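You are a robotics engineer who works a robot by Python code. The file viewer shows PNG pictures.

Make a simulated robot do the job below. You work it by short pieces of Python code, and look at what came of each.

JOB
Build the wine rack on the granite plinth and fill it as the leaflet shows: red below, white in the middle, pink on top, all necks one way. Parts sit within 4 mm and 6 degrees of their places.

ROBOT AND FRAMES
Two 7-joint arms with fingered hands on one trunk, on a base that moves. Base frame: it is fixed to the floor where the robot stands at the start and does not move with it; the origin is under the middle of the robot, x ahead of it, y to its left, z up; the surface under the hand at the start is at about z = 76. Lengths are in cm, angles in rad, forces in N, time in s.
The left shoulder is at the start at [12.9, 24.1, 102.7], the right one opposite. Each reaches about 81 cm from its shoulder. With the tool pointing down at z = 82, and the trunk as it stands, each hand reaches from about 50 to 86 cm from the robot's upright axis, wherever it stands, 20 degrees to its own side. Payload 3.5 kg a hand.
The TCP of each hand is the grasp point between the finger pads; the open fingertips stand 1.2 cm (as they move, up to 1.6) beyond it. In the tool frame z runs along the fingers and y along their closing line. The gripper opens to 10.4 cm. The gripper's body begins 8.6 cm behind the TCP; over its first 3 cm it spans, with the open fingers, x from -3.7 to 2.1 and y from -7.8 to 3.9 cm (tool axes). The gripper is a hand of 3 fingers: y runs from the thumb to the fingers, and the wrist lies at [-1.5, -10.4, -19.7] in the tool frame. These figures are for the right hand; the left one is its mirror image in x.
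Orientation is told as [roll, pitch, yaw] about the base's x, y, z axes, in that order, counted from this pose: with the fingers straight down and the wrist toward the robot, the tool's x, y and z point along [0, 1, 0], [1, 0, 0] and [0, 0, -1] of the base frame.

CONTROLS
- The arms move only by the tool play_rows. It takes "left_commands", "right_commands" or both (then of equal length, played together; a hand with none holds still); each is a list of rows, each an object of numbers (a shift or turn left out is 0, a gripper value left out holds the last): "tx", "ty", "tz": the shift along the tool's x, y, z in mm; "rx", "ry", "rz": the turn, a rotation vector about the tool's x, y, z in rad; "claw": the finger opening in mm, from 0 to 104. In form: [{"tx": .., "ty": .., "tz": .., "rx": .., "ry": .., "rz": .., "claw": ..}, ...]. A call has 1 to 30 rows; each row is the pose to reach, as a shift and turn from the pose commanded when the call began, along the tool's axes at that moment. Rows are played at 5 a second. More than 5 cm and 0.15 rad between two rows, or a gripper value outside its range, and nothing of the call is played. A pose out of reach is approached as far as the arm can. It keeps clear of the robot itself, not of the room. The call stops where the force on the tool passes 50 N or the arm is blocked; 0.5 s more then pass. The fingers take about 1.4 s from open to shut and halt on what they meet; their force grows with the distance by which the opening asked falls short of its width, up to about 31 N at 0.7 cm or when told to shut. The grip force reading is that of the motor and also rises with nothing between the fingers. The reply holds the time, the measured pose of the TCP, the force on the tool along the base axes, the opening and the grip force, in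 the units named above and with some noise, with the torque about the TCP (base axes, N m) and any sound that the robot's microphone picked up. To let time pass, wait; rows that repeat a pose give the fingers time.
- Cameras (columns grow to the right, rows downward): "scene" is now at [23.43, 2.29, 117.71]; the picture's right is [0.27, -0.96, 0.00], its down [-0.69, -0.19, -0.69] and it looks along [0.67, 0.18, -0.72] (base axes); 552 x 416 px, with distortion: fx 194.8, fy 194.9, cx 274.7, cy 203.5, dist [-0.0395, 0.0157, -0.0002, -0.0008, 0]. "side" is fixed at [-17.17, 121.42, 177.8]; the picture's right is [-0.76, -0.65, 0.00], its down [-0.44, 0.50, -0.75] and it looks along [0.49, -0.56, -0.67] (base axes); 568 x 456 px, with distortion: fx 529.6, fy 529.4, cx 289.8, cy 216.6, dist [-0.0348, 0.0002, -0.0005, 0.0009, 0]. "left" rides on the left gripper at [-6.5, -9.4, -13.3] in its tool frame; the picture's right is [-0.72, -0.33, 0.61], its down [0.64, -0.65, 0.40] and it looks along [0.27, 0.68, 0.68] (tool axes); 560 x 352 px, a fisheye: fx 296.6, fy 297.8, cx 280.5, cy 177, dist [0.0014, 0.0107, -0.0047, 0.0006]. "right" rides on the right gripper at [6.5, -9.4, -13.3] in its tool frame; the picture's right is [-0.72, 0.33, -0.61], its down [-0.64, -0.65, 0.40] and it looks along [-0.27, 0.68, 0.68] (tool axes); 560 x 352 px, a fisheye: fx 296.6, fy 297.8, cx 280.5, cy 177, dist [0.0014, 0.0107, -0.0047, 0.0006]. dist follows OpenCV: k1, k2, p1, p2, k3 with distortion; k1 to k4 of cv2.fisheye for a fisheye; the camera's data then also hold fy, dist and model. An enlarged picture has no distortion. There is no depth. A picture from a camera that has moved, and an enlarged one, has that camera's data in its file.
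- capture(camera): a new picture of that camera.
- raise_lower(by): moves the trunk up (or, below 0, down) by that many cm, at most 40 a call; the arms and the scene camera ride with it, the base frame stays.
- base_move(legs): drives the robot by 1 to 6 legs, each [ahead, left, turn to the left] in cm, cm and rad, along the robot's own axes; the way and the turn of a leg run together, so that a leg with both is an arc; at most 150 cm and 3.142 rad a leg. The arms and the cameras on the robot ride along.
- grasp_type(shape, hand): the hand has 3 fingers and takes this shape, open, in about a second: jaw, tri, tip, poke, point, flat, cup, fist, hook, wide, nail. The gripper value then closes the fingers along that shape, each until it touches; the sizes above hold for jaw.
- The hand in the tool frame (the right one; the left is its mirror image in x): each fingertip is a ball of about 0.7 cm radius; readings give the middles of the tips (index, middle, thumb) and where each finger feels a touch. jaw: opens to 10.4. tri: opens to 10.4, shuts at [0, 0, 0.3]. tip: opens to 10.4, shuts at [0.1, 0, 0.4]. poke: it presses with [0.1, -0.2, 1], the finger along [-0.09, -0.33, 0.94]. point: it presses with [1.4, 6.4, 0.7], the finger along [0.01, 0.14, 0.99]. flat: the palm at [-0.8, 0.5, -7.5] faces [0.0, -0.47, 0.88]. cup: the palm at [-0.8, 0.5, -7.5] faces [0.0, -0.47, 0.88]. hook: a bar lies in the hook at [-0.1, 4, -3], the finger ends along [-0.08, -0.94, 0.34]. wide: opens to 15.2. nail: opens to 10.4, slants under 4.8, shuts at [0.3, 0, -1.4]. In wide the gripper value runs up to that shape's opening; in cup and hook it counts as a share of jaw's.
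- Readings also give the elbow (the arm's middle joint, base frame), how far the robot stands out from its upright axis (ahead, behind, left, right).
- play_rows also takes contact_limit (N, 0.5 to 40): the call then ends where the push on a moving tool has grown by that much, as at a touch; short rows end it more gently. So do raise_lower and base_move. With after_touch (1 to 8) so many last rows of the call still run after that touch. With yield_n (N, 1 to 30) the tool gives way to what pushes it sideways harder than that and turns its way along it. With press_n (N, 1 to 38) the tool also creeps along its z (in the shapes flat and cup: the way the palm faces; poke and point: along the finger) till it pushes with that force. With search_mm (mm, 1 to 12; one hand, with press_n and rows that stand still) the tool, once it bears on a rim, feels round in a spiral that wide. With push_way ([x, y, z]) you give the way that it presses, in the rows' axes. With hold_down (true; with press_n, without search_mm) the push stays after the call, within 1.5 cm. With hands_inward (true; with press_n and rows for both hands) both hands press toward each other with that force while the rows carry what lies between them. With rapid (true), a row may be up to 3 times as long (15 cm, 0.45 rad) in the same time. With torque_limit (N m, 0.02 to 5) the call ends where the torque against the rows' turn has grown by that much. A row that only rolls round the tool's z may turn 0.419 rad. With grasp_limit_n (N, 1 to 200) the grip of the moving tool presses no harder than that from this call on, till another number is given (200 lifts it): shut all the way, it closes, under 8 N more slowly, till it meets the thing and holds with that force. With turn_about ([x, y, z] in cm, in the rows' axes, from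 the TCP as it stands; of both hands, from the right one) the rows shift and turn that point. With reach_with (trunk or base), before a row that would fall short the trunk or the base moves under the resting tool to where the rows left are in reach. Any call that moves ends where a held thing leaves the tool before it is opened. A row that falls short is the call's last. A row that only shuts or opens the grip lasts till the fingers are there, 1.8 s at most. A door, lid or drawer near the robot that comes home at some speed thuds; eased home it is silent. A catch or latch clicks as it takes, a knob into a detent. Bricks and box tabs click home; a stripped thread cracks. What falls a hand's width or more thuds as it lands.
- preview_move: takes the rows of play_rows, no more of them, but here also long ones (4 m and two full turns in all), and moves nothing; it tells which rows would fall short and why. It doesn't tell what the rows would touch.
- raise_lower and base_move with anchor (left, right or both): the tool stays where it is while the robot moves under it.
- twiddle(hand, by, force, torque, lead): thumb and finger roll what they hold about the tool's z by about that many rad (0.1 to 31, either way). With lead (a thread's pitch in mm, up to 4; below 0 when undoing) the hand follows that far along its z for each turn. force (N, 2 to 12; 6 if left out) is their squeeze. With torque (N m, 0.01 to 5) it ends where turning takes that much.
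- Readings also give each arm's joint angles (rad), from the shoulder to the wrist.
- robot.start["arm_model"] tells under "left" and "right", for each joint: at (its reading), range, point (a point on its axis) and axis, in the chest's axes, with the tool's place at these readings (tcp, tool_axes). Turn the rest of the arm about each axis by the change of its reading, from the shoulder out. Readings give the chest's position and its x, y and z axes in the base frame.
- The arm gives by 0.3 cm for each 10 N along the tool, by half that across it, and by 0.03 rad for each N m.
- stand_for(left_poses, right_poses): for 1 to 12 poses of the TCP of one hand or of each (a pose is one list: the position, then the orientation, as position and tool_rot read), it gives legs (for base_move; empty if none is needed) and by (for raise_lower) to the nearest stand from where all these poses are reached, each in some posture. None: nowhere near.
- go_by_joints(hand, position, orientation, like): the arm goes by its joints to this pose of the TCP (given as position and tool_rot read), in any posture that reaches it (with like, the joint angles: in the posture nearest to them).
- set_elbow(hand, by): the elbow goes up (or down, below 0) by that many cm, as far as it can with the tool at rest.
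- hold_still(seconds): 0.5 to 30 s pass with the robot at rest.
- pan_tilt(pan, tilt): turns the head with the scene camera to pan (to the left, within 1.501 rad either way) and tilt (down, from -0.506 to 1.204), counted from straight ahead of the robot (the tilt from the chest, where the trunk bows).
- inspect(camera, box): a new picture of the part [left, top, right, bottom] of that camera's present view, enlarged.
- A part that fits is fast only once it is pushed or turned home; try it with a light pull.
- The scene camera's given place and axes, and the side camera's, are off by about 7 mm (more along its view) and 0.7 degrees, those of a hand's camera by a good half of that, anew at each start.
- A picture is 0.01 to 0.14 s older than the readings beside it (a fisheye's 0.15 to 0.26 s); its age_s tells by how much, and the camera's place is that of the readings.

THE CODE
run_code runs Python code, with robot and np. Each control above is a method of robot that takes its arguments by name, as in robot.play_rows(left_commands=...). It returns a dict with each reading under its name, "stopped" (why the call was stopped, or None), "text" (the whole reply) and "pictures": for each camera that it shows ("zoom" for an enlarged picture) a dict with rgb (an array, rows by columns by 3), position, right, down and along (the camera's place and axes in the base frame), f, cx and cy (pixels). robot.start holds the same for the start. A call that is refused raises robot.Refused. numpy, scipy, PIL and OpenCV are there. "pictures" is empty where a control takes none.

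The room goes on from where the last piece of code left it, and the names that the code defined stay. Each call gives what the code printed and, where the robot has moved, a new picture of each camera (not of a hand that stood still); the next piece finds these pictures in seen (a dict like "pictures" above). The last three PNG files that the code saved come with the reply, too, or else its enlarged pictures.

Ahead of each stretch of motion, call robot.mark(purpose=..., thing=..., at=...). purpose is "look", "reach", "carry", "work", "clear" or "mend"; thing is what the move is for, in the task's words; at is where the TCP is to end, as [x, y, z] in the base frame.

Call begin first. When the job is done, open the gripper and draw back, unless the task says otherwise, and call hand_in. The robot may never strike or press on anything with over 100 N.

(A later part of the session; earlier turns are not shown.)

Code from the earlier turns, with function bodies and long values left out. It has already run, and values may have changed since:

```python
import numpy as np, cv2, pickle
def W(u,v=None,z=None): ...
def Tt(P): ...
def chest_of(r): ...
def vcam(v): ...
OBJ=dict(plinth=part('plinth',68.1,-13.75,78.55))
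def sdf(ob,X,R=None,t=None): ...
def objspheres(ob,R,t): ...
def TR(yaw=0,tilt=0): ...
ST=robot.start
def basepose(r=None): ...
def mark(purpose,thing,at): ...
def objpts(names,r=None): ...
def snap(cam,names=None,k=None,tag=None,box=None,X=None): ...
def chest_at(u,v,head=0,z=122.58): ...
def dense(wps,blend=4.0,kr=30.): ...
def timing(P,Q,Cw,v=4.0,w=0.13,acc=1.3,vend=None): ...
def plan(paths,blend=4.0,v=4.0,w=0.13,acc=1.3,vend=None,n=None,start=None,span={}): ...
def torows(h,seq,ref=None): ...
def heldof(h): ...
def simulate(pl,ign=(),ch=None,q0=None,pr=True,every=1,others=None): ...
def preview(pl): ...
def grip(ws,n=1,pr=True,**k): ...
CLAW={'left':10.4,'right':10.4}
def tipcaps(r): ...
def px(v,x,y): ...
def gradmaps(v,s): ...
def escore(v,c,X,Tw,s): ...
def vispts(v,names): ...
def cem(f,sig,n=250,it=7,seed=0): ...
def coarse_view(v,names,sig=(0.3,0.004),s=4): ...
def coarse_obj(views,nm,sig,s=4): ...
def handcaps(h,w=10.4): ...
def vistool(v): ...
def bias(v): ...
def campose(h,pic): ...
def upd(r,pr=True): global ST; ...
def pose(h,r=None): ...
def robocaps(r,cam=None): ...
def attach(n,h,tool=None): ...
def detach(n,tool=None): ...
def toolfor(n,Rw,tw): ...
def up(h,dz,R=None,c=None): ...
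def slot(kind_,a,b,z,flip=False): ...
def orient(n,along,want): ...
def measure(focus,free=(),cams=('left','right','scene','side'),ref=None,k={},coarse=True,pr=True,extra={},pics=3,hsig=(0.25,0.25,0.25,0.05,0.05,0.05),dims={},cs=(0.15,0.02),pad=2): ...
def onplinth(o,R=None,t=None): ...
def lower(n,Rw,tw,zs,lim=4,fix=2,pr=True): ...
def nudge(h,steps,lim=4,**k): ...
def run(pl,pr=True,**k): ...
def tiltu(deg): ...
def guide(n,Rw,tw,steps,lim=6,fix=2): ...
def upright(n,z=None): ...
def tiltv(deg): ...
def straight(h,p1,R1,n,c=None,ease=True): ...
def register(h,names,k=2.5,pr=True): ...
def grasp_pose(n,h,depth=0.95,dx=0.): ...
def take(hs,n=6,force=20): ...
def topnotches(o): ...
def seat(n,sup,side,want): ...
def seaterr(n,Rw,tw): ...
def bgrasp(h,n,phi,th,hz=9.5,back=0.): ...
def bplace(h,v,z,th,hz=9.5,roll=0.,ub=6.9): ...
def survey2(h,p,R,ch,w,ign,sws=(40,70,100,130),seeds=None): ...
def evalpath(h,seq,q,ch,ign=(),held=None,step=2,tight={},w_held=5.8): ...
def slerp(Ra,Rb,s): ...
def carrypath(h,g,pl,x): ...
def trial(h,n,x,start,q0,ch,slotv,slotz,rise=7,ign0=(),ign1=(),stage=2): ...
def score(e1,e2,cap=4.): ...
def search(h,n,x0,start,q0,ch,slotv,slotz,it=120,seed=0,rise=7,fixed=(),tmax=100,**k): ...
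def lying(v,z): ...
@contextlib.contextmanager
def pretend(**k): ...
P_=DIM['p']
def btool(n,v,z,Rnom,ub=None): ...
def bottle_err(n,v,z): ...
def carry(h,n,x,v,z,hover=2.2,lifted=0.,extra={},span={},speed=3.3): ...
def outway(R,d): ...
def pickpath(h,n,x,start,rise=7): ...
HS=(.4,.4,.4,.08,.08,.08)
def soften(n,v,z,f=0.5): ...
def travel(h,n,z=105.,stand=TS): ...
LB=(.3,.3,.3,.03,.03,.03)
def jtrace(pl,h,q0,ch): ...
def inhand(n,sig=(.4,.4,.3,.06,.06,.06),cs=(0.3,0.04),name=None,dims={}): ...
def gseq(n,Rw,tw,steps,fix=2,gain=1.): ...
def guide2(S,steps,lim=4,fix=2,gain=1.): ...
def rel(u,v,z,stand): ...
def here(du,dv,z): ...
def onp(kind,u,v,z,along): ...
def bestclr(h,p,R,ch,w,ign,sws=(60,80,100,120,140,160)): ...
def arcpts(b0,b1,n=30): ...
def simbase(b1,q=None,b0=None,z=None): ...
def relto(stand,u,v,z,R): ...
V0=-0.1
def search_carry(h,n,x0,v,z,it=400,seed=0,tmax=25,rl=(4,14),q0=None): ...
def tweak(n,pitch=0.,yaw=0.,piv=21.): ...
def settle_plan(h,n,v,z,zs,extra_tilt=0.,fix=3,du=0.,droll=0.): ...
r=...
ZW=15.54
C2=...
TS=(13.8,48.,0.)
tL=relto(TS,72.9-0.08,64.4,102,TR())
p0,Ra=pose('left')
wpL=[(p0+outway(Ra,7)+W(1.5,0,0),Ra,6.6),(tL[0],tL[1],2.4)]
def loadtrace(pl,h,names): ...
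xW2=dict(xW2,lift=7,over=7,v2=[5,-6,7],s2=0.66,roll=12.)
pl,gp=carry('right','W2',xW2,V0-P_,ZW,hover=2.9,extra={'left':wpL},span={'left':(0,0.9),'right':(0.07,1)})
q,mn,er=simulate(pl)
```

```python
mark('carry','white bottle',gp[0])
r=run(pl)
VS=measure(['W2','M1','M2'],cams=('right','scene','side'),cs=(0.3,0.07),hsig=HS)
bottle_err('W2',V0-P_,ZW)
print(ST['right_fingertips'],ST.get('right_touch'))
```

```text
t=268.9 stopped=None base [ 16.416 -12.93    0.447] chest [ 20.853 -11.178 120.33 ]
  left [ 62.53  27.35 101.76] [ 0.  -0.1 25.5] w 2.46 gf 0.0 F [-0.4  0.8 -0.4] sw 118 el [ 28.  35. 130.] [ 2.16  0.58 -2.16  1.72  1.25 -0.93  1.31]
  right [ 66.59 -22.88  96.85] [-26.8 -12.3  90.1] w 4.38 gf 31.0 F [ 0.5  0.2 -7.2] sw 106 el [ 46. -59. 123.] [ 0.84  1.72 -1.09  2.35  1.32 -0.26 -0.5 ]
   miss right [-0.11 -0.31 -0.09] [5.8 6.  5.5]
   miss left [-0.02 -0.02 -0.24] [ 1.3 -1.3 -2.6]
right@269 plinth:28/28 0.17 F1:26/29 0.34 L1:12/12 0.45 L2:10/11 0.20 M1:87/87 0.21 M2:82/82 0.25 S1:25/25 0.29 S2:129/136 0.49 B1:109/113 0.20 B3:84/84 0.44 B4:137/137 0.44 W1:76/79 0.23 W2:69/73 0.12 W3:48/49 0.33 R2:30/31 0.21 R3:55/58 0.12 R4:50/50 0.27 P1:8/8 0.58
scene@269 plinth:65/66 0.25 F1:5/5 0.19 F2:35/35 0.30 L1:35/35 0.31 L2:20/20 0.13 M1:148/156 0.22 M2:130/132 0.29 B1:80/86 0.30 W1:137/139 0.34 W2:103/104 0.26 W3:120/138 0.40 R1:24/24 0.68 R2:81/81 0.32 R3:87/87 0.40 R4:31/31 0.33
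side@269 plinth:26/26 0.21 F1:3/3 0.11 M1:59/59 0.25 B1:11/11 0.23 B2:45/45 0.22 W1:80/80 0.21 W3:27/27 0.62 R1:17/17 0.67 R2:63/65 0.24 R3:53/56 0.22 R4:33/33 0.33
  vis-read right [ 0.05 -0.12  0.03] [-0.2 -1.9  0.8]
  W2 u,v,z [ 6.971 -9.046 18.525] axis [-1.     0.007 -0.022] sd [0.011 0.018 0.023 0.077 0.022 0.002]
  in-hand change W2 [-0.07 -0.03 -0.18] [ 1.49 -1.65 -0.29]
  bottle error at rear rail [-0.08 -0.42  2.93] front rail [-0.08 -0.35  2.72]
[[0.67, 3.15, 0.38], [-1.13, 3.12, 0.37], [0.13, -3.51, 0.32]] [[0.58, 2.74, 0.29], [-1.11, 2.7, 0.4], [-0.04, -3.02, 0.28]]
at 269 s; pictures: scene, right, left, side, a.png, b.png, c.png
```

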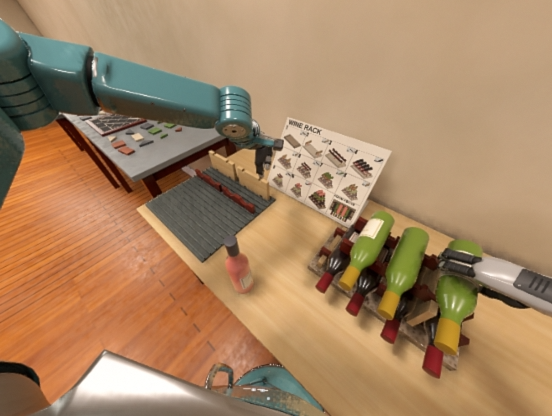

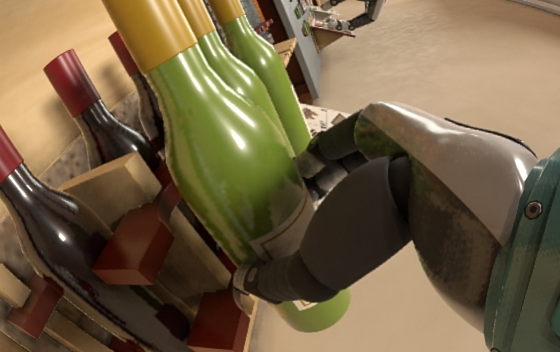

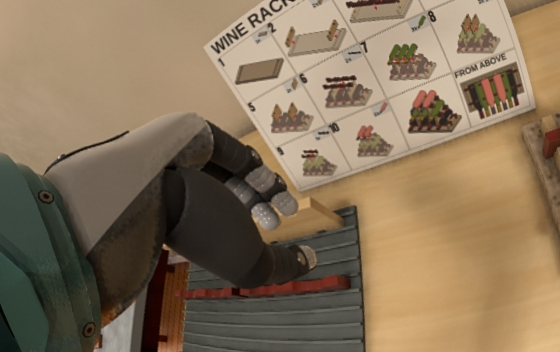

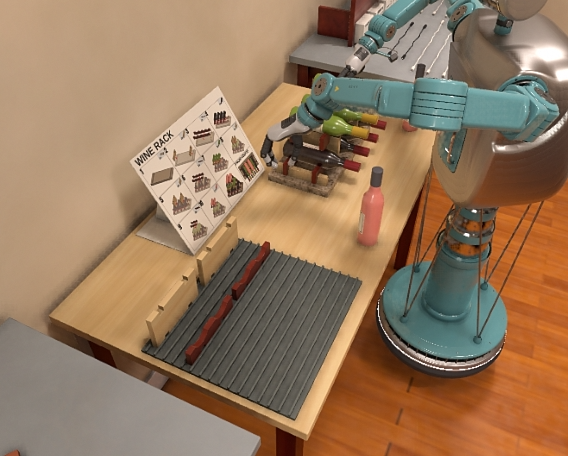

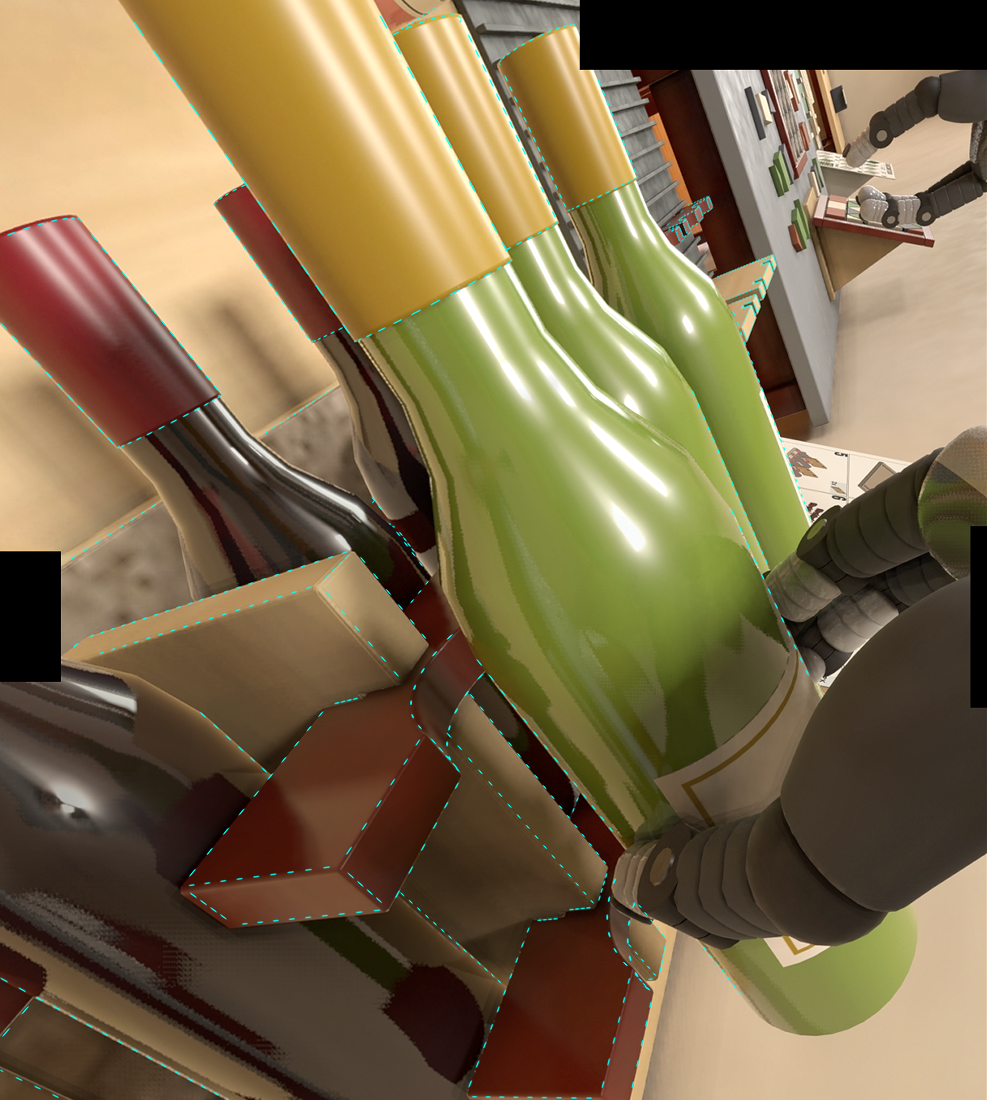

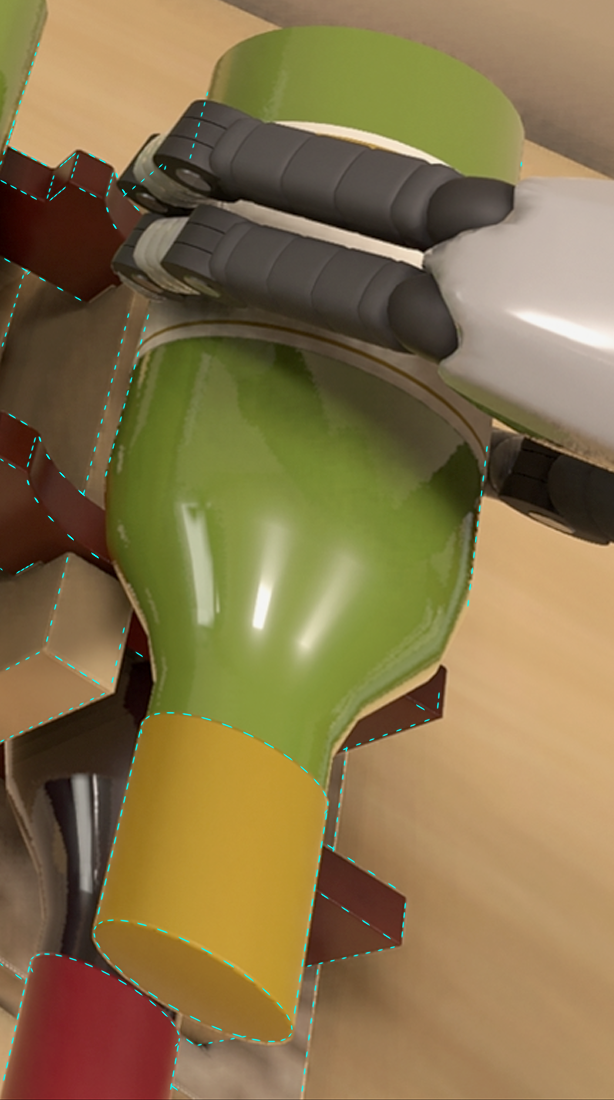

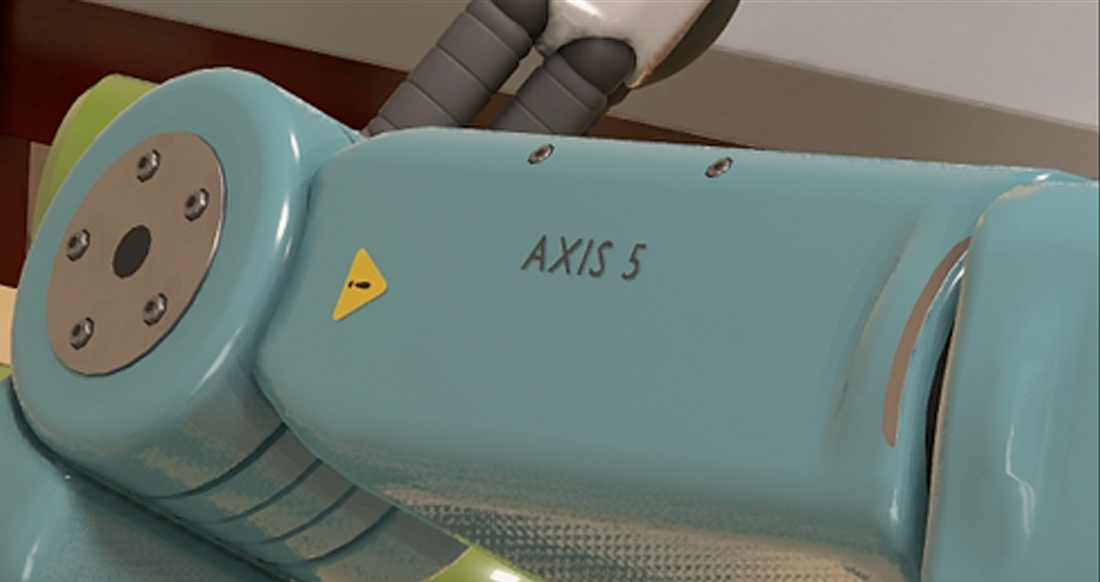

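```python
import inspect as _i
print(pose('right')); print(pose('left'))
print(ST.keys())
print(list(OBJ.keys()))
```

```text
(array([70.403, -3.69 , 96.879]), array([[-0.884, -0.272,  0.381],
       [-0.156,  0.938,  0.309],
       [-0.442,  0.213, -0.871]]))
(array([ 52.534,  43.568, 101.76 ]), array([[-0.663,  0.749,  0.001],
       [ 0.749,  0.663,  0.002],
       [ 0.001,  0.002, -1.   ]]))
dict_keys(['stopped', 'text', 'clock', 'left_position', 'left_tool_rot', 'left_contact_force', 'left_moment', 'left_grip_width', 'left_grip_force', 'left_shape', 'left_fingertips', 'left_joint angles', 'left_elbow', 'right_position', 'right_tool_rot', 'right_contact_force', 'right_moment', 'right_grip_width', 'right_grip_force', 'right_shape', 'right_fingertips', 'right_touch', 'right_joint angles', 'right_elbow', "left joints allow a turn about the tool's z of", "right joints allow a turn about the tool's z of", 'trunk travel left (down, up)', 'robot x, y, heading', 'stands out', 'chest position', 'chest axes', 'head pan, tilt', 'pictures', 'pose_left', 'pose_right'])
['plinth', 'F1', 'F2', 'L1', 'L2', 'M1', 'M2', 'S1', 'S2', 'B1', 'B2', 'B3', 'B4', 'W1', 'W2', 'W3', 'R1', 'R2', 'R3', 'R4', 'P1', 'P2']
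at 269 s; pictures: none, as the robot has not moved
```

```python
pl=settle_plan('right','W2',V0-P_,ZW,[2.3,1.9,1.5,1.1,0.75,0.5,0.3,0.15,0.02,-0.1,-0.2,-0.3],fix=3)
q,mn,er=simulate(pl,ign=('W2',))
print(mn,er)
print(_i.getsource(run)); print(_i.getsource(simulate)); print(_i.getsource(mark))
```

```text
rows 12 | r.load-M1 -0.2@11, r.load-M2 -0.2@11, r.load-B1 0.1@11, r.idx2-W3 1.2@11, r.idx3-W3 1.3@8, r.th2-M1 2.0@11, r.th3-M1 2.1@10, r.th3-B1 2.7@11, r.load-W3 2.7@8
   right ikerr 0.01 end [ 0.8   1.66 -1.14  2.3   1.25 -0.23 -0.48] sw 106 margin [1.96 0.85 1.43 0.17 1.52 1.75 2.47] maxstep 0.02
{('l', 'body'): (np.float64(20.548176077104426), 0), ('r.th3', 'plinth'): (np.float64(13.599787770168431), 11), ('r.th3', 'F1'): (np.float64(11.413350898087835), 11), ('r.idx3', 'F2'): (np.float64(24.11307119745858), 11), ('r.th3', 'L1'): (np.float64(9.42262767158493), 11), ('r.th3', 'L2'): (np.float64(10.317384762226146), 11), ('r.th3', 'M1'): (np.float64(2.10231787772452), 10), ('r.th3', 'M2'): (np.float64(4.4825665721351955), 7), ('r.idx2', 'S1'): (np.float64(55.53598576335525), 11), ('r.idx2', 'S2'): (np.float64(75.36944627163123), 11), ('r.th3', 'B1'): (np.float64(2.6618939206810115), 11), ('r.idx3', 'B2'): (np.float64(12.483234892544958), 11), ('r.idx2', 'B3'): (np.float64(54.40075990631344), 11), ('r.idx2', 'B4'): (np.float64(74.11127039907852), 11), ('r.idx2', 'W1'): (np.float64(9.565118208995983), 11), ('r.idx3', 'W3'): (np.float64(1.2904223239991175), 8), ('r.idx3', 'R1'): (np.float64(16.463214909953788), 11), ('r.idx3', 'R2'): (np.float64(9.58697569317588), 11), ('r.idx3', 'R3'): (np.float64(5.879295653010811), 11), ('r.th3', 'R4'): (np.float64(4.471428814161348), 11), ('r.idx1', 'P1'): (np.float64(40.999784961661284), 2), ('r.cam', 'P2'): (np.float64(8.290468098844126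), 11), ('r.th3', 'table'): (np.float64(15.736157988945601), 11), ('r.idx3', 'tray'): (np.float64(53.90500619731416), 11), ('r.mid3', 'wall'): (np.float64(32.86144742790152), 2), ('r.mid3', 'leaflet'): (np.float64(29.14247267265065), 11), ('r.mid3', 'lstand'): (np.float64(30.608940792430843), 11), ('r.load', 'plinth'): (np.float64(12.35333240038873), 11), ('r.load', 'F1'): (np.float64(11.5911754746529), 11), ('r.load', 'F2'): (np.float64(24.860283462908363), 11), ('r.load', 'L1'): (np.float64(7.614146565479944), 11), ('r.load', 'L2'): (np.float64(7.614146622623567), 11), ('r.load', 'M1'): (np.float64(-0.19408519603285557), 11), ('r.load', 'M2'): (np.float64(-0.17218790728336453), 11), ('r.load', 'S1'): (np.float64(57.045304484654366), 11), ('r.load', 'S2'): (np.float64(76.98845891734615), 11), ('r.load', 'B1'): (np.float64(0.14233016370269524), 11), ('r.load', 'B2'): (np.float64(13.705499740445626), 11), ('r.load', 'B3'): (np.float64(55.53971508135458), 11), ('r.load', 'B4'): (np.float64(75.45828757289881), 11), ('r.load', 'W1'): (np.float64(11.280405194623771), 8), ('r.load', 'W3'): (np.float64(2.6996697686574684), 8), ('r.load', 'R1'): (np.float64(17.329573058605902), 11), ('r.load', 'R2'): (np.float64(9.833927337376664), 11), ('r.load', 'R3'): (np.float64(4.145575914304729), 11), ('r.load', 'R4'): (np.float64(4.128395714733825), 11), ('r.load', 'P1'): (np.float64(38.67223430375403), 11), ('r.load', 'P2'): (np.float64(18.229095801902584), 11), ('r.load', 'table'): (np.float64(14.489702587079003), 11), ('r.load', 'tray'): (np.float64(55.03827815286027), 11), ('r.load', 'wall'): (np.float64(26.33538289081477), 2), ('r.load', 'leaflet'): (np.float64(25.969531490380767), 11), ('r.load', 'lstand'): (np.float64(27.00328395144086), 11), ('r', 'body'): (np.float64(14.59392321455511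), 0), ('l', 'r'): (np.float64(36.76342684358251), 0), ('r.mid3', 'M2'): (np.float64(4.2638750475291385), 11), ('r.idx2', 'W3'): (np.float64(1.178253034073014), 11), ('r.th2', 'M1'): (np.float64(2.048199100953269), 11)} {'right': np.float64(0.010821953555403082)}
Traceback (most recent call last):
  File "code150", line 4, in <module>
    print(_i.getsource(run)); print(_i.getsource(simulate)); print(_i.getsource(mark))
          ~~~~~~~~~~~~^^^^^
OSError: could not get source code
at 269 s; pictures: none, as the robot has not moved
```

```python
mark('carry','white bottle',pl['right'][-1][0])
r=run(pl,contact_limit=6.5)
print(r['stopped'] if r else None)
measure(['W2','M1','M2','W3'],extra={'W2':HS})
bottle_err('W2',V0-P_,ZW)
```

```text
t=271.6 stopped=None base [ 16.416 -12.93    0.447] chest [ 20.831 -11.182 120.34 ]
  left [ 62.52  27.35 101.76] [ 0.  -0.1 25.5] w 2.46 gf 0.0 F [-0.6  0.6 -0.1] sw 118 el [ 28.  35. 130.] [ 2.16  0.58 -2.16  1.72  1.25 -0.93  1.31]
  right [ 66.77 -22.46  94.05] [-26.  -12.6  90.5] w 4.39 gf 31.0 F [-0.2 -1.3 -3.7] sw 106 el [ 47. -59. 121.] [ 0.8   1.66 -1.13  2.3   1.24 -0.22 -0.48]
   miss right [0.04 0.16 0.26] [ 4.8 -6.7  2.3]
None
right@272 plinth:15/15 0.44 F1:11/12 0.45 L2:4/4 0.24 M1:60/60 0.26 M2:62/62 0.30 S2:9/9 1.14 B1:49/50 0.18 B4:45/45 0.83 W1:39/40 0.35 W2:64/67 0.05 W3:49/52 0.04 R1:28/30 0.04 R3:46/48 0.10 R4:44/44 0.17
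scene@272 plinth:64/65 0.25 F1:24/24 0.21 F2:34/34 0.25 L1:38/38 0.17 L2:34/34 0.12 M1:136/142 0.22 M2:106/115 0.29 B1:47/48 0.46 W1:135/139 0.35 W2:100/103 0.22 W3:120/138 0.40 R1:24/24 0.74 R2:79/79 0.28 R3:87/87 0.37 R4:22/22 0.48
side@272 plinth:25/26 0.19 F1:3/3 0.08 M1:61/62 0.30 B1:9/9 0.21 B2:46/47 0.22 W1:80/80 0.27 W3:26/27 0.67 R1:17/17 0.65 R2:64/65 0.26 R3:55/56 0.29 R4:31/33 0.40
  vis-read right [ 0.05 -0.09  0.02] [-2.1 -0.9 -1.5]
  W2 u,v,z [ 7.208 -8.422 15.722] axis [-1.    -0.016 -0.015] sd [0.012 0.02  0.024 0.077 0.023 0.002]
  in-hand change W2 [-0.1   0.14 -0.07] [ 1.22 -0.23 -1.6 ]
  bottle error at rear rail [0.16 0.15 0.15] front rail [0.16 0.   0.01]
at 272 s; pictures: scene, right, side, a.png, b.png, c.png
```

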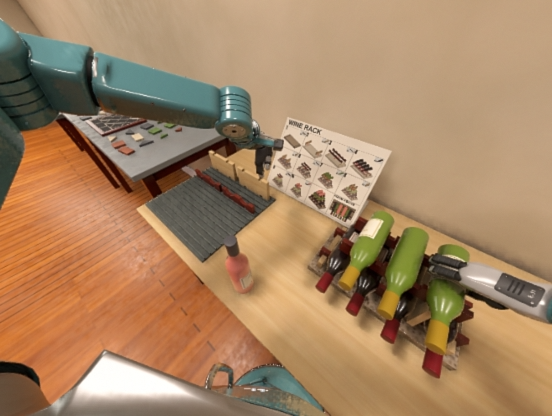

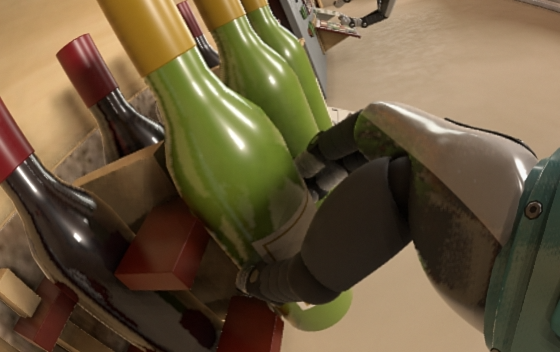

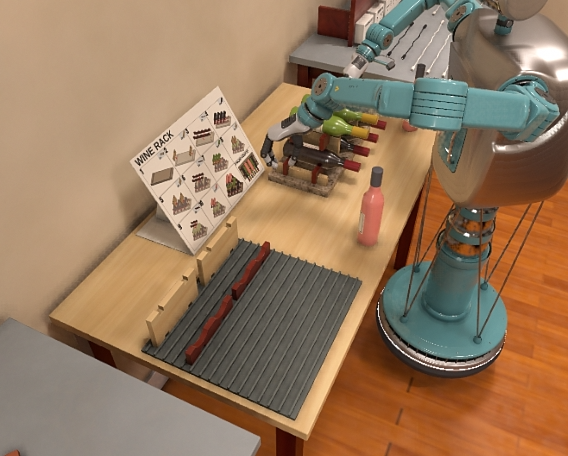

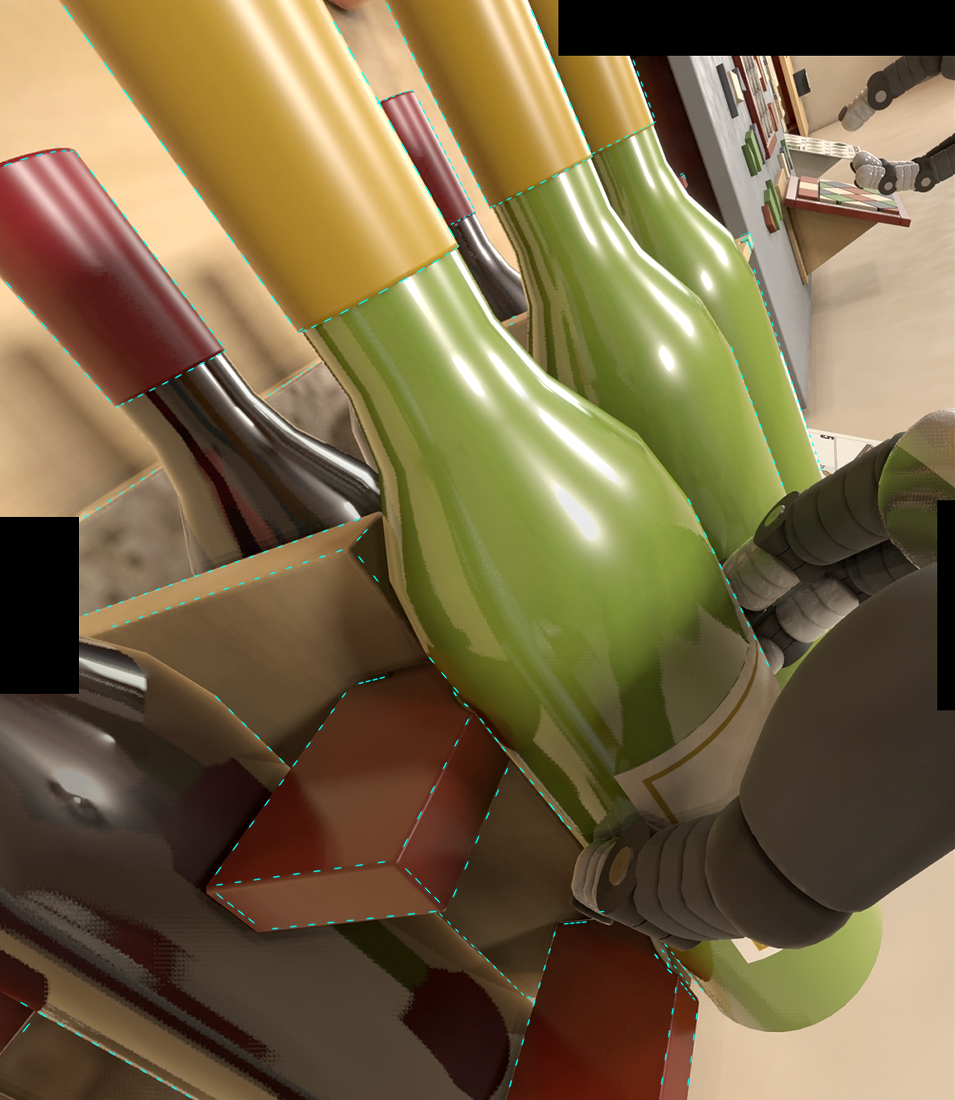

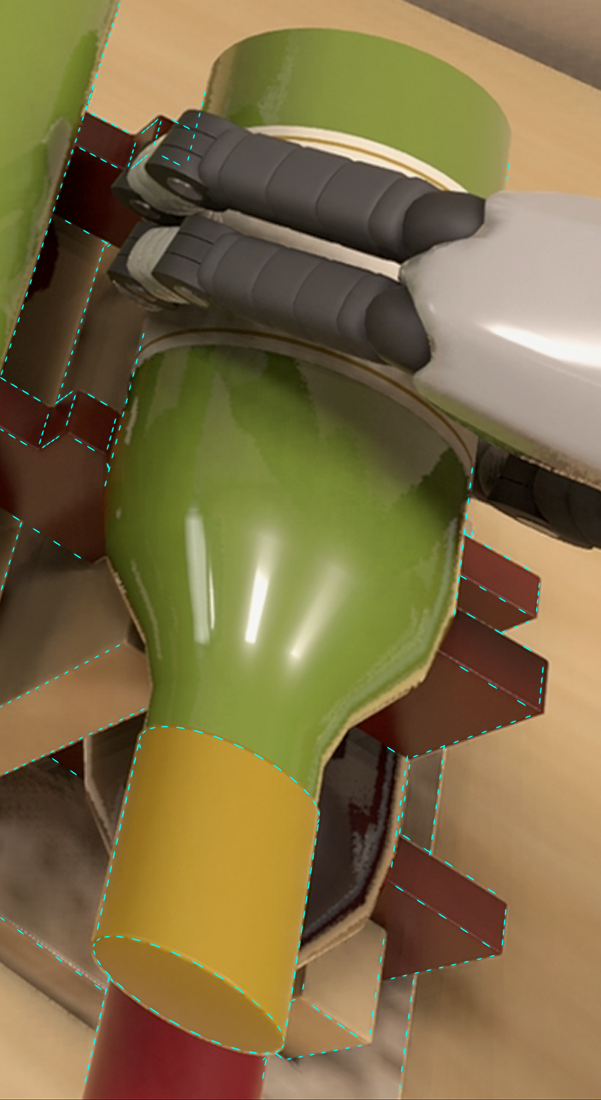

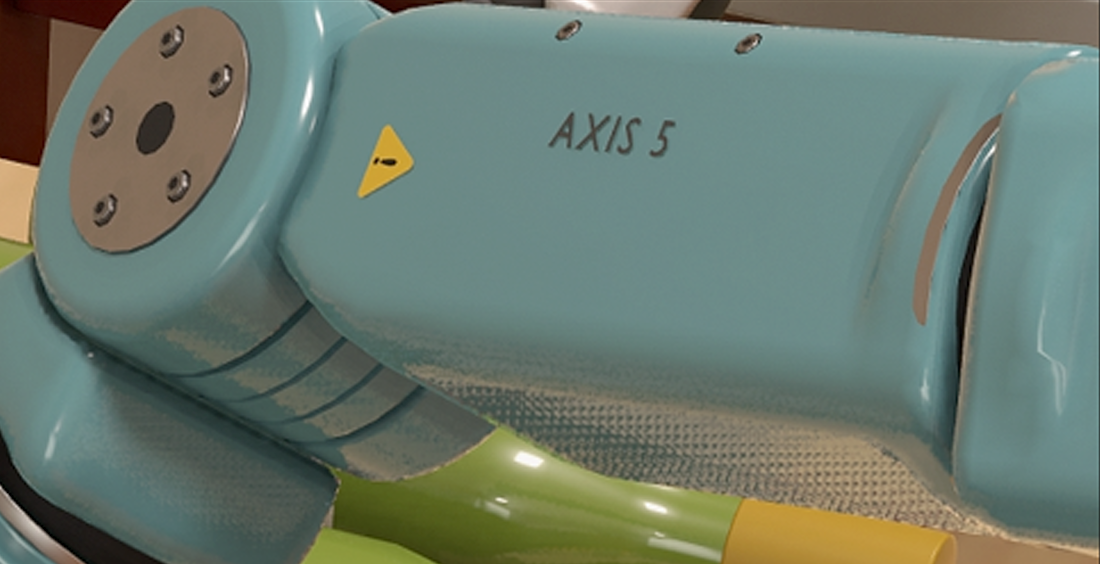

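```python
for n in ['W1','W3','R1','R2','R3','R4','M1','M2','B1','B2']: print(n,onplinth(OBJ[n]))
p0,Ra=pose('right')
pl0={'right':[(p0+W(-0.05,-0.05,-0.28),Ra,CLAW['right']),(p0+W(-0.08,-0.08,-0.42),Ra,CLAW['right'])]}
print(CLAW)
sav=dict(OBJ['W2'])
detach('W2')
TS=(13.8,48,0)
pt,Rt=relto(TS,72.9,43.4,102,TR())
print(Tt(pt),Tt(p0),basepose())
a=p0+outway(Ra,7)+W(3.5,0,0)
print(Tt(a))
pl=plan({'right':[(a,Ra,6.6),(pt,Rt,2.4)]},start={'right':(p0,Ra,6.6)},blend=4)
q,mn,er=simulate(pl)
print(jtrace(pl,'right',ST['right_joint angles'],chest_of(ST)).round(2))
OBJ['W2']=sav
```

```text
W1 u,v,z [ 7.032  8.436 15.56 ] axis [-1.     0.002 -0.001]
W3 u,v,z [ 7.006 -0.091 15.559] axis [-1.    -0.003 -0.002]
R1 u,v,z [ 7.089 12.687  6.29 ] axis [-1. -0.  0.]
R2 u,v,z [7.192 4.176 6.29 ] axis [-1. -0.  0.]
R3 u,v,z [ 7.204 -4.336  6.29 ] axis [-1. -0.  0.]
R4 u,v,z [  7.06  -12.847   6.29 ] axis [-1. -0.  0.]
M1 u,v,z [-4.856 -0.05   9.88 ] yaw -0.04 up-lean(u,v) [0. 0.] deg
M2 u,v,z [ 4.789 -0.168  9.88 ] yaw -0.02 up-lean(u,v) [0. 0.] deg
B1 u,v,z [-0.022 -8.632  2.467] yaw -0.10 up-lean(u,v) [0.03 0.39] deg
B2 u,v,z [-0.035  8.359  2.429] yaw 0.07 up-lean(u,v) [0.08 0.21] deg
{'left': np.float64(2.4), 'right': np.float64(0.0)}
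[ 71.698   8.468 102.   ] [ 66.818 -22.555  94.071] [ 16.416 -12.93    0.447]
[ 70.318 -24.089 100.901]
rows 14 | r.th3-W2 0.3@0, r.idx3-W3 1.1@0, l-r 2.8@13, r.th3-W3 2.9@6, r.th3-M1 2.9@0, r.th3-W1 3.3@8, r.th3-B1 3.7@0, r.th3-M2 4.1@0, r.idx3-W1 4.2@7
   right ikerr 0.01 end [ 1.34  0.2  -1.    1.53  0.57 -1.68  0.96] sw 55 margin [1.63 0.6  1.46 0.22 1.11 0.33 2.04] maxstep 0.45
[[ 0.8   1.67 -1.11  2.3   1.34 -0.24 -0.55]
 [ 0.82  1.69 -1.05  2.28  1.54 -0.28 -0.71]
 [ 0.88  1.71 -1.    2.25  1.75 -0.37 -0.85]
 [ 0.89  1.6  -0.89  2.26  1.43 -0.51 -0.4 ]
 [ 0.93  1.43 -0.85  2.28  1.14 -0.72 -0.03]
 [ 0.98  1.24 -0.84  2.28  0.98 -0.95  0.2 ]
 [ 1.04  1.05 -0.86  2.24  0.87 -1.15  0.37]
 [ 1.11  0.87 -0.89  2.17  0.78 -1.32  0.51]
 [ 1.16  0.71 -0.93  2.08  0.72 -1.45  0.63]
 [ 1.21  0.56 -0.96  1.96  0.66 -1.55  0.74]
 [ 1.26  0.42 -0.98  1.81  0.62 -1.62  0.83]
 [ 1.3   0.3  -1.    1.67  0.59 -1.66  0.9 ]
 [ 1.33  0.23 -1.    1.57  0.58 -1.68  0.95]
 [ 1.34  0.2  -1.    1.53  0.57 -1.68  0.96]]
at 272 s; pictures: none, as the robot has not moved
```

```python
sav=dict(OBJ['W2']);detach('W2')
for s,du,dv,dz in [(0.1,3.5,0,0),(0.15,3.5,1,0),(0.2,3.5,1.5,0),(0.12,4.5,1,0.5),(0.25,3.5,2,1)]:
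    a=p0+outway(Ra,7)+W(du,dv,dz)
    pl=plan({'right':[(a,slerp(Ra,Rt,s),6.6),(pt,Rt,2.4)]},start={'right':(p0,Ra,6.6)},blend=6,v=3.6)
    print(s,du,dv,dz);q,mn,er=simulate(pl)
OBJ['W2']=sav
```

```text
0.1 3.5 0 0
rows 14 | r.th3-W2 0.3@0, r.idx3-W3 1.1@0, l-r 2.8@13, r.th3-M1 2.8@0, r.th3-W3 2.9@6, r.th3-W1 3.3@8, r.th3-B1 3.7@0, r.idx3-W1 4.1@7, r.th3-M2 4.2@0
   right ikerr 0.01 end [ 1.35  0.21 -1.03  1.53  0.6  -1.67  0.98] sw 57 margin [1.61 0.61 1.45 0.21 1.35 0.34 2.02] maxstep 0.37
0.15 3.5 1 0
rows 13 | r.th3-W2 0.2@0, r.idx3-W3 1.0@0, l-r 2.8@12, r.th3-W3 2.8@5, r.th3-M1 2.9@0, r.th3-W1 3.4@7, r.th3-B1 3.7@0, r.idx3-W1 4.1@6, r.th3-M2 4.2@0
   right ikerr 0.01 end [ 1.36  0.22 -1.04  1.53  0.61 -1.66  0.99] sw 58 margin [1.6  0.62 1.45 0.21 1.51 0.35 2.01] maxstep 0.34
0.2 3.5 1.5 0
rows 13 | r.th3-W2 0.1@0, r.idx3-W3 0.9@0, l-r 2.8@12, r.th3-W3 2.8@5, r.th3-M1 2.8@0, r.th3-W1 3.4@7, r.th3-B1 3.6@0, r.idx3-W1 4.1@6, r.th3-M2 4.2@0
   right ikerr 0.01 end [ 1.37  0.22 -1.05  1.53  0.62 -1.66  1.  ] sw 58 margin [1.6  0.62 1.45 0.21 1.59 0.35 2.01] maxstep 0.28
0.12 4.5 1 0.5
rows 14 | r.th3-W2 0.2@0, r.idx3-W3 1.0@0, l-r 2.8@13, r.th3-M1 2.9@0, r.th3-W3 3.2@6, r.th3-W1 3.5@8, r.th3-B1 3.6@0, r.th3-M2 4.1@1, r.idx3-W1 4.4@7
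   right ikerr 0.00 end [ 1.36  0.21 -1.04  1.53  0.6  -1.66  0.98] sw 57 margin [1.61 0.62 1.45 0.21 1.39 0.34 2.02] maxstep 0.30
0.25 3.5 2 1
rows 14 | r.th3-W2 0.1@0, r.idx3-W3 0.9@0, r.th3-M1 2.8@0, l-r 2.8@13, r.th3-B1 3.5@0, r.th3-W3 3.5@6, r.th3-W1 3.7@8, r.th3-M2 4.3@0, r.idx3-W1 4.6@7
   right ikerr 0.01 end [ 1.38  0.22 -1.06  1.53  0.63 -1.65  1.  ] sw 59 margin [1.59 0.63 1.45 0.19 1.63 0.36 2.  ] maxstep 0.22
at 272 s; pictures: none, as the robot has not moved
```

```python
p0,Ra=pose('right')
pl0={'right':[(p0+W(-0.06,-0.06,-0.28),Ra,CLAW['right']),(p0+W(-0.1,-0.1,-0.4),Ra,CLAW['right'])]}
r=run(pl0,contact_limit=5)
detach('W2');print(onplinth(OBJ['W2']))
mark('clear','white bottle',pt)
grip({'right':6.6},n=2)
p0,Ra=pose('right')
a0=p0+outway(Ra,2.8);a=p0+outway(Ra,7)+W(4,1.5,1)
pl=plan({'right':[(a0,Ra,6.6),(a,slerp(Ra,Rt,0.2),6.6),(pt,Rt,2.4)]},start={'right':(p0,Ra,6.6)},blend=5,v=3.6)
q,mn,er=simulate(pl)
measure(['W2','W3','M1','M2'],free=['W2'],extra={'W2':LB},pics=1)
```

```text
t=272.6 stopped=stopped in row 2 (right hand): the force on the tool changed by as much as was asked; the commanded pose now lies on the row's line, as far along as the tool got base [ 16.416 -12.93    0.447] chest [ 20.831 -11.182 120.33 ]
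  left [ 62.52  27.35 101.75] [ 0.  -0.1 25.4] w 2.46 gf 0.0 F [-0.2 -0.   0. ] sw 118 el [ 28.  35. 130.] [ 2.16  0.58 -2.16  1.72  1.25 -0.93  1.31]
  right [ 66.85 -22.67  94.05] [-25.9 -12.5  90.2] w 4.39 gf 30.8 F [-0.4 -1.9 -2.5] sw 106 el [ 47. -59. 121.] [ 0.8   1.66 -1.13  2.3   1.21 -0.22 -0.44]
   miss right [ 0.13 -0.02  0.38] [ 0.2  2.1 -3.1]
u,v,z [ 7.242 -8.568 15.685] axis [-1.    -0.013 -0.013]
t=274.2 stopped=None base [ 16.416 -12.93    0.447] chest [ 20.815 -11.167 120.33 ]
  left [ 62.5   27.36 101.76] [ 0.  -0.1 25.5] w 2.46 gf 0.1 F [-0.9 -0.5  0.4] sw 118 el [ 28.  35. 130.] [ 2.16  0.58 -2.16  1.72  1.25 -0.93  1.31]
  right [ 66.84 -22.35  94.04] [-25.7 -12.2  90.2] w 6.56 gf 0.1 F [-0.4 -0.4  0.3] sw 106 el [ 47. -59. 121.] [ 0.8   1.65 -1.13  2.3   1.21 -0.24 -0.44]
   tips right [[0.6, 4.03, 0.37], [-1.04, 4.06, 0.43], [0.01, -4.16, 0.26]] []
rows 14 | r.th3-W2 -0.1@0, r.idx3-W3 0.9@0, r.th3-M1 2.6@0, l-r 2.8@13, r.th3-W3 3.4@6, r.th3-B1 3.6@0, r.th3-W1 3.7@8, r.th3-M2 4.4@0, r.idx3-W1 4.6@7
   right ikerr 0.01 end [ 1.36  0.22 -1.04  1.53  0.61 -1.66  0.99] sw 58 margin [1.6  0.62 1.46 0.19 1.48 0.35 2.01] maxstep 0.27
right@274 plinth:19/19 0.35 F1:16/18 0.45 L1:5/5 0.37 L2:6/7 0.27 M1:60/60 0.15 M2:53/53 0.56 S2:9/9 0.24 B1:40/42 0.15 B4:42/42 0.62 W1:38/40 0.29 W2:64/66 0.05 W3:48/51 0.07 R1:25/27 0.04 R3:54/56 0.11 R4:48/48 0.16
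scene@274 plinth:65/65 0.29 F1:24/24 0.20 F2:34/34 0.32 L1:38/38 0.25 L2:35/35 0.14 M1:145/148 0.24 M2:91/96 0.39 B1:46/46 0.44 W1:132/139 0.33 W2:101/102 0.26 W3:123/138 0.42 R1:24/24 0.64 R2:81/81 0.35 R3:83/83 0.33 R4:26/26 0.46
side@274 plinth:25/26 0.14 F1:3/3 0.10 M1:61/62 0.28 B1:9/9 0.22 B2:46/47 0.24 W1:80/80 0.30 W3:24/25 0.68 R1:17/17 0.64 R2:65/65 0.26 R3:54/56 0.28 R4:30/33 0.35
  vis-read right [-0.04 -0.09 -0.12] [-0.6 -1.3 -1. ]
  W2 u,v,z [ 7.232 -8.621 15.574] axis [-1.    -0.001 -0.003] sd [0.012 0.02  0.025 0.029 0.008 0.001]
at 274 s; pictures: scene, right, side, a.png
```

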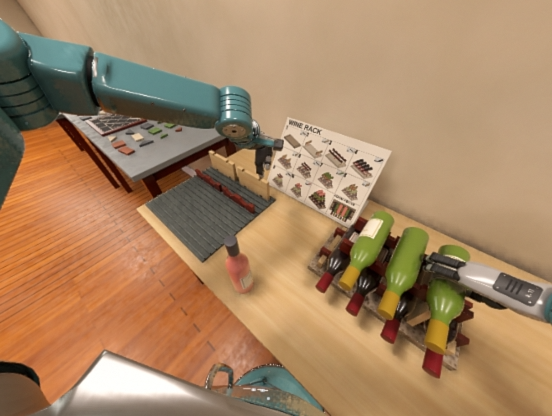

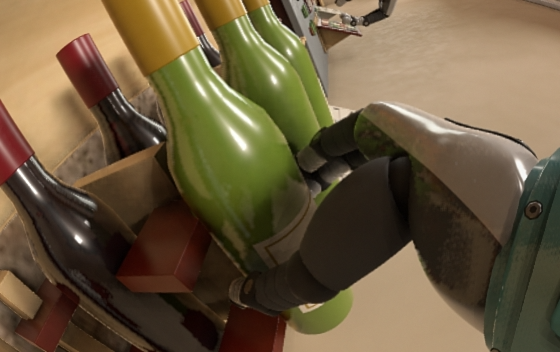

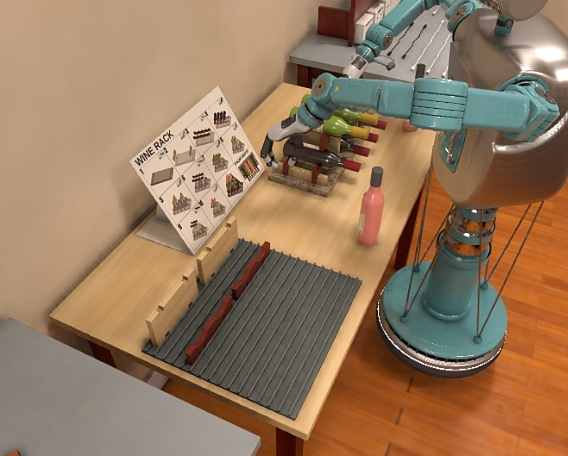

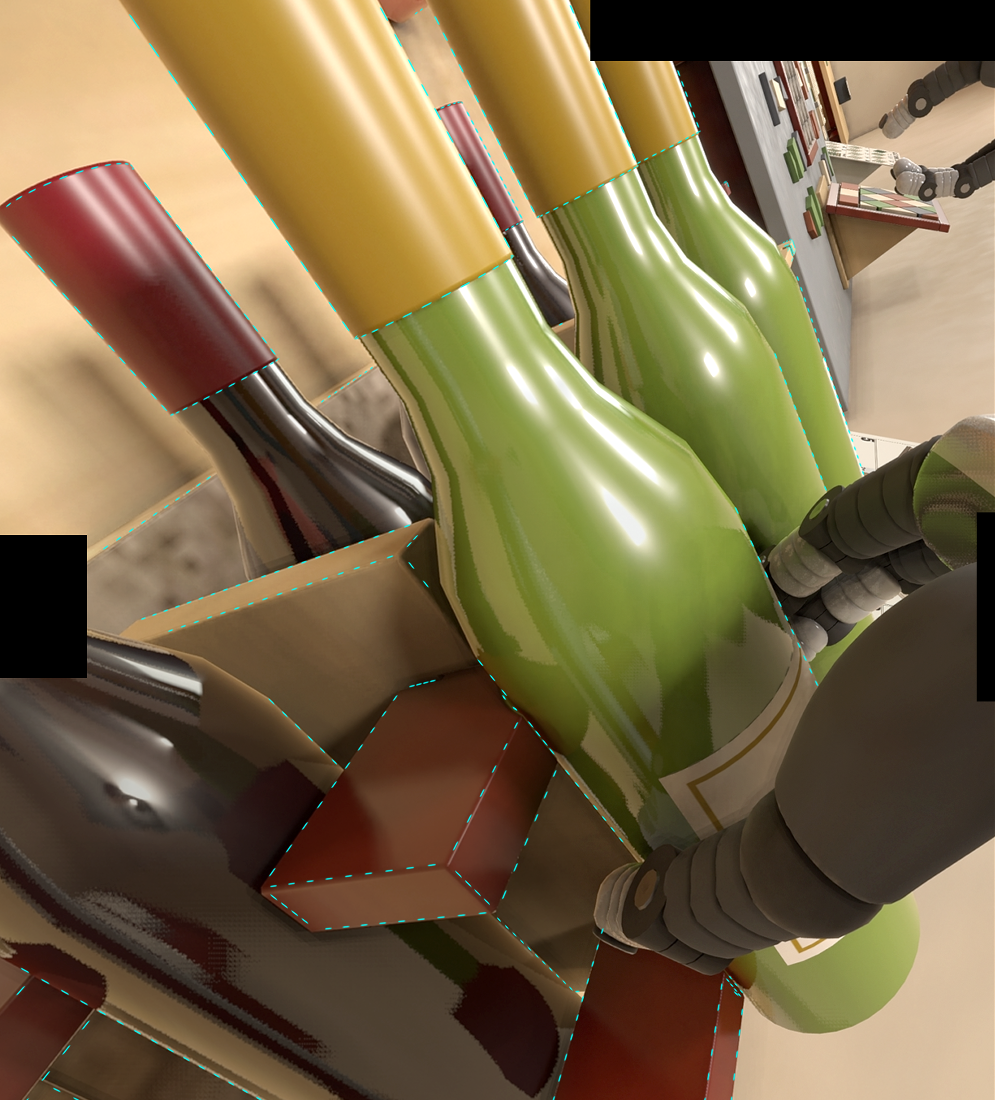

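```python
p0,Ra=pose('right')
a0=p0+outway(Ra,2.6)+W(0,-0.55,0);a=p0+outway(Ra,7)+W(4,1.0,1)
pl=plan({'right':[(a0,Ra,6.8),(a,slerp(Ra,Rt,0.2),6.8),(pt,Rt,2.4)]},start={'right':(p0,Ra,6.6)},blend=4,v=3.6)
q,mn,er=simulate(pl)
print(loadtrace.__doc__)
for i,(p,R,c) in enumerate(pl['right'][:5]):
    print(i,Tt(p).round(2),round(c,2)); simulate({'right':[(p,R,c)]})
```

```text
rows 14 | r.th3-W2 0.3@0, r.idx3-W3 1.1@0, r.idx3-W2 1.1@1, r.th3-M1 2.5@0, l-r 2.8@13, r.th3-W3 3.4@6, r.th3-B1 3.7@0, r.th3-W1 3.7@8, r.th3-M2 4.5@0
   right ikerr 0.01 end [ 1.36  0.21 -1.04  1.53  0.6  -1.66  0.98] sw 57 margin [1.61 0.62 1.45 0.19 1.44 0.34 2.02] maxstep 0.29
None
0 [ 66.83 -22.76  94.7 ] 6.66
rows 1 | r.th3-W2 0.3@0, r.idx3-W3 1.1@0, r.th3-M1 2.5@0, r.th3-B1 3.7@0, r.th3-M2 4.5@0, r.th3-R4 5.2@0, r.idx3-R3 6.9@0, r.cam-P2 8.4@0, r.idx2-W1 9.4@0
   right ikerr 0.01 end [ 0.8   1.67 -1.11  2.31  1.29 -0.24 -0.5 ] sw 106 margin [1.96 0.89 1.45 0.2  1.57 1.77 2.5 ] maxstep 0.00
1 [ 67.24 -23.31  96.63] 6.8
rows 1 | r.idx3-W2 1.1@0, r.idx3-W3 2.3@0, r.th3-M1 3.8@0, r.th3-M2 5.0@0, r.th3-B1 5.5@0, r.th3-R4 7.2@0, r.idx3-R3 8.9@0, r.cam-P2 9.0@0, r.idx3-W1 10.3@0
   right ikerr 0.00 end [ 0.82  1.71 -1.07  2.32  1.42 -0.27 -0.57] sw 105 margin [1.97 0.85 1.5  0.19 1.44 1.73 2.44] maxstep 0.00
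2 [ 68.96 -23.22  99.33] 6.8
rows 1 | r.th3-W2 2.5@0, r.idx3-W3 4.1@0, r.th3-M2 6.0@0, r.th3-M1 6.7@0, r.th3-B1 7.7@0, r.th3-R4 9.8@0, r.idx3-W1 11.1@0, r.idx3-R3 11.6@0, r.cam-P2 11.8@0
   right ikerr 0.00 end [ 0.89  1.69 -1.    2.3   1.42 -0.4  -0.4 ] sw 100 margin [2.05 0.87 1.56 0.21 1.45 1.61 2.6 ] maxstep 0.00
3 [ 70.64 -22.   101.52] 6.71
rows 1 | r.th3-W2 3.5@0, r.idx3-W3 5.3@0, r.th3-M2 7.6@0, r.th3-M1 9.2@0, r.th3-B1 9.3@0, r.idx3-W1 11.1@0, r.th3-R4 12.1@0, r.th3-R3 13.7@0, r.idx3-R2 15.5@0
   right ikerr 0.00 end [ 0.97  1.6  -0.93  2.28  1.32 -0.59 -0.15] sw 93 margin [2.   0.96 1.63 0.23 1.55 1.42 2.85] maxstep 0.00
4 [ 70.92 -18.59 101.8 ] 6.19
rows 1 | r.th3-W2 3.1@0, r.idx3-W3 4.7@0, r.th3-M2 8.2@0, r.idx3-W1 8.8@0, r.th3-B1 9.4@0, r.th3-M1 9.6@0, r.th3-R3 12.8@0, r.th3-R4 13.1@0, r.upper-P2 13.6@0
   right ikerr 0.00 end [ 1.03  1.43 -0.92  2.29  1.12 -0.8   0.14] sw 85 margin [1.94 1.13 1.65 0.22 1.75 1.21 2.86] maxstep 0.00
at 274 s; pictures: none, as the robot has not moved
```

```python
r=run(pl,contact_limit=None) if False else run(pl)
ch,tools=simbase(TS)
print({h:(Tt(v[0]).round(2)) for h,v in tools.items()})
gR=grasp_pose('B3','right',depth=1.05,dx=-0.4);gL=grasp_pose('B4','left',depth=1.05,dx=0.4)
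print(Tt(gR[0]),Tt(gL[0]))
pl=plan({'right':[(gR[0]+[0,0,2.8],gR[1],2.4+0.6)],'left':[(gL[0]+[0,0,2.8],gL[1],3.0)]},start=tools,vend=0.5)
q,mn,er=simulate(pl,ch=ch)
measure(['W1','W2','W3','M1','M2'],free=['W2'],extra={'W2':LB},pics=2)
```

```text
t=277.4 stopped=None base [ 16.416 -12.93    0.447] chest [ 20.824 -11.17  120.31 ]
  left [ 62.5   27.34 101.76] [ 0.  -0.1 25.4] w 2.46 gf 0.1 F [ 0.2 -0.7 -0.5] sw 118 el [ 28.  35. 130.] [ 2.16  0.58 -2.16  1.72  1.25 -0.93  1.31]
  right [ 71.63   8.4  102.14] [ 0.3  0.1 25.5] w 2.09 gf 0.1 F [0.9 0.9 0.3] sw 57 el [ 61. -23. 111.] [ 1.36  0.22 -1.03  1.53  0.6  -1.67  0.98]
   miss right [-0.06 -0.07  0.14] [ 3.3  4.  -1.8]
drive: r.upper-P1 7.6, r.elbow-W2 9.4, r.elbow-W3 10.5, r.elbow-W1 10.9, r.th3-M2 11.8
{'left': array([ 72.75,  64.65, 101.5 ]), 'right': array([ 72.91,  43.79, 101.77])}
[72.9   43.52  85.327] [72.82  64.12  85.327]
rows 9 | r.elbow-P1 1.0@8, r.th3-B3 1.2@8, l.idx3-B4 1.2@8, l.th3-B4 1.5@7, l-r 2.6@8, r.upper-P1 6.4@1, l.th3-S2 8.5@8, r.th3-S1 8.6@8, l.th3-tray 9.5@8
   right ikerr 0.01 end [ 1.14  0.24 -1.15  1.46  0.43 -1.4   1.05] sw 58 margin [1.62 0.62 1.42 0.98 2.27 0.35 1.96] maxstep 0.05
   left ikerr 0.01 end [ 1.87  0.5  -2.23  1.63  0.9  -0.81  1.57] sw 120 margin [0.82 0.9  0.34 0.79 1.63 1.09 1.44] maxstep 0.07
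right@277 plinth:16/16 0.24 F2:34/34 0.44 L2:27/27 0.11 M2:43/43 0.26 B2:5/5 0.08 W1:4/4 0.30 R1:19/19 0.07
scene@277 plinth:65/65 0.25 F1:24/24 0.40 F2:35/35 0.27 L1:38/38 0.37 L2:35/35 0.13 M1:143/144 0.25 M2:127/132 0.32 B1:46/47 0.42 W1:138/139 0.34 W2:132/132 0.16 W3:117/138 0.48 R1:24/24 0.76 R2:81/81 0.39 R3:87/87 0.34 R4:21/23 0.32
side@277 plinth:24/26 0.11 F1:3/3 0.16 M1:61/62 0.29 B1:9/9 0.23 B2:44/45 0.27 W1:80/80 0.28 W3:26/27 0.66 R1:17/17 0.65 R2:64/65 0.30 R3:53/56 0.33 R4:33/33 0.26
  vis-read right [ 0.11 -0.01  0.1 ] [ 0.3 -2.1 -0.1]
  W2 u,v,z [ 6.915 -8.431 15.939] axis [-1.     0.002  0.001] sd [0.069 0.057 0.123 0.029 0.011 0.003]
at 277 s; pictures: scene, right, side, a.png, b.png
```

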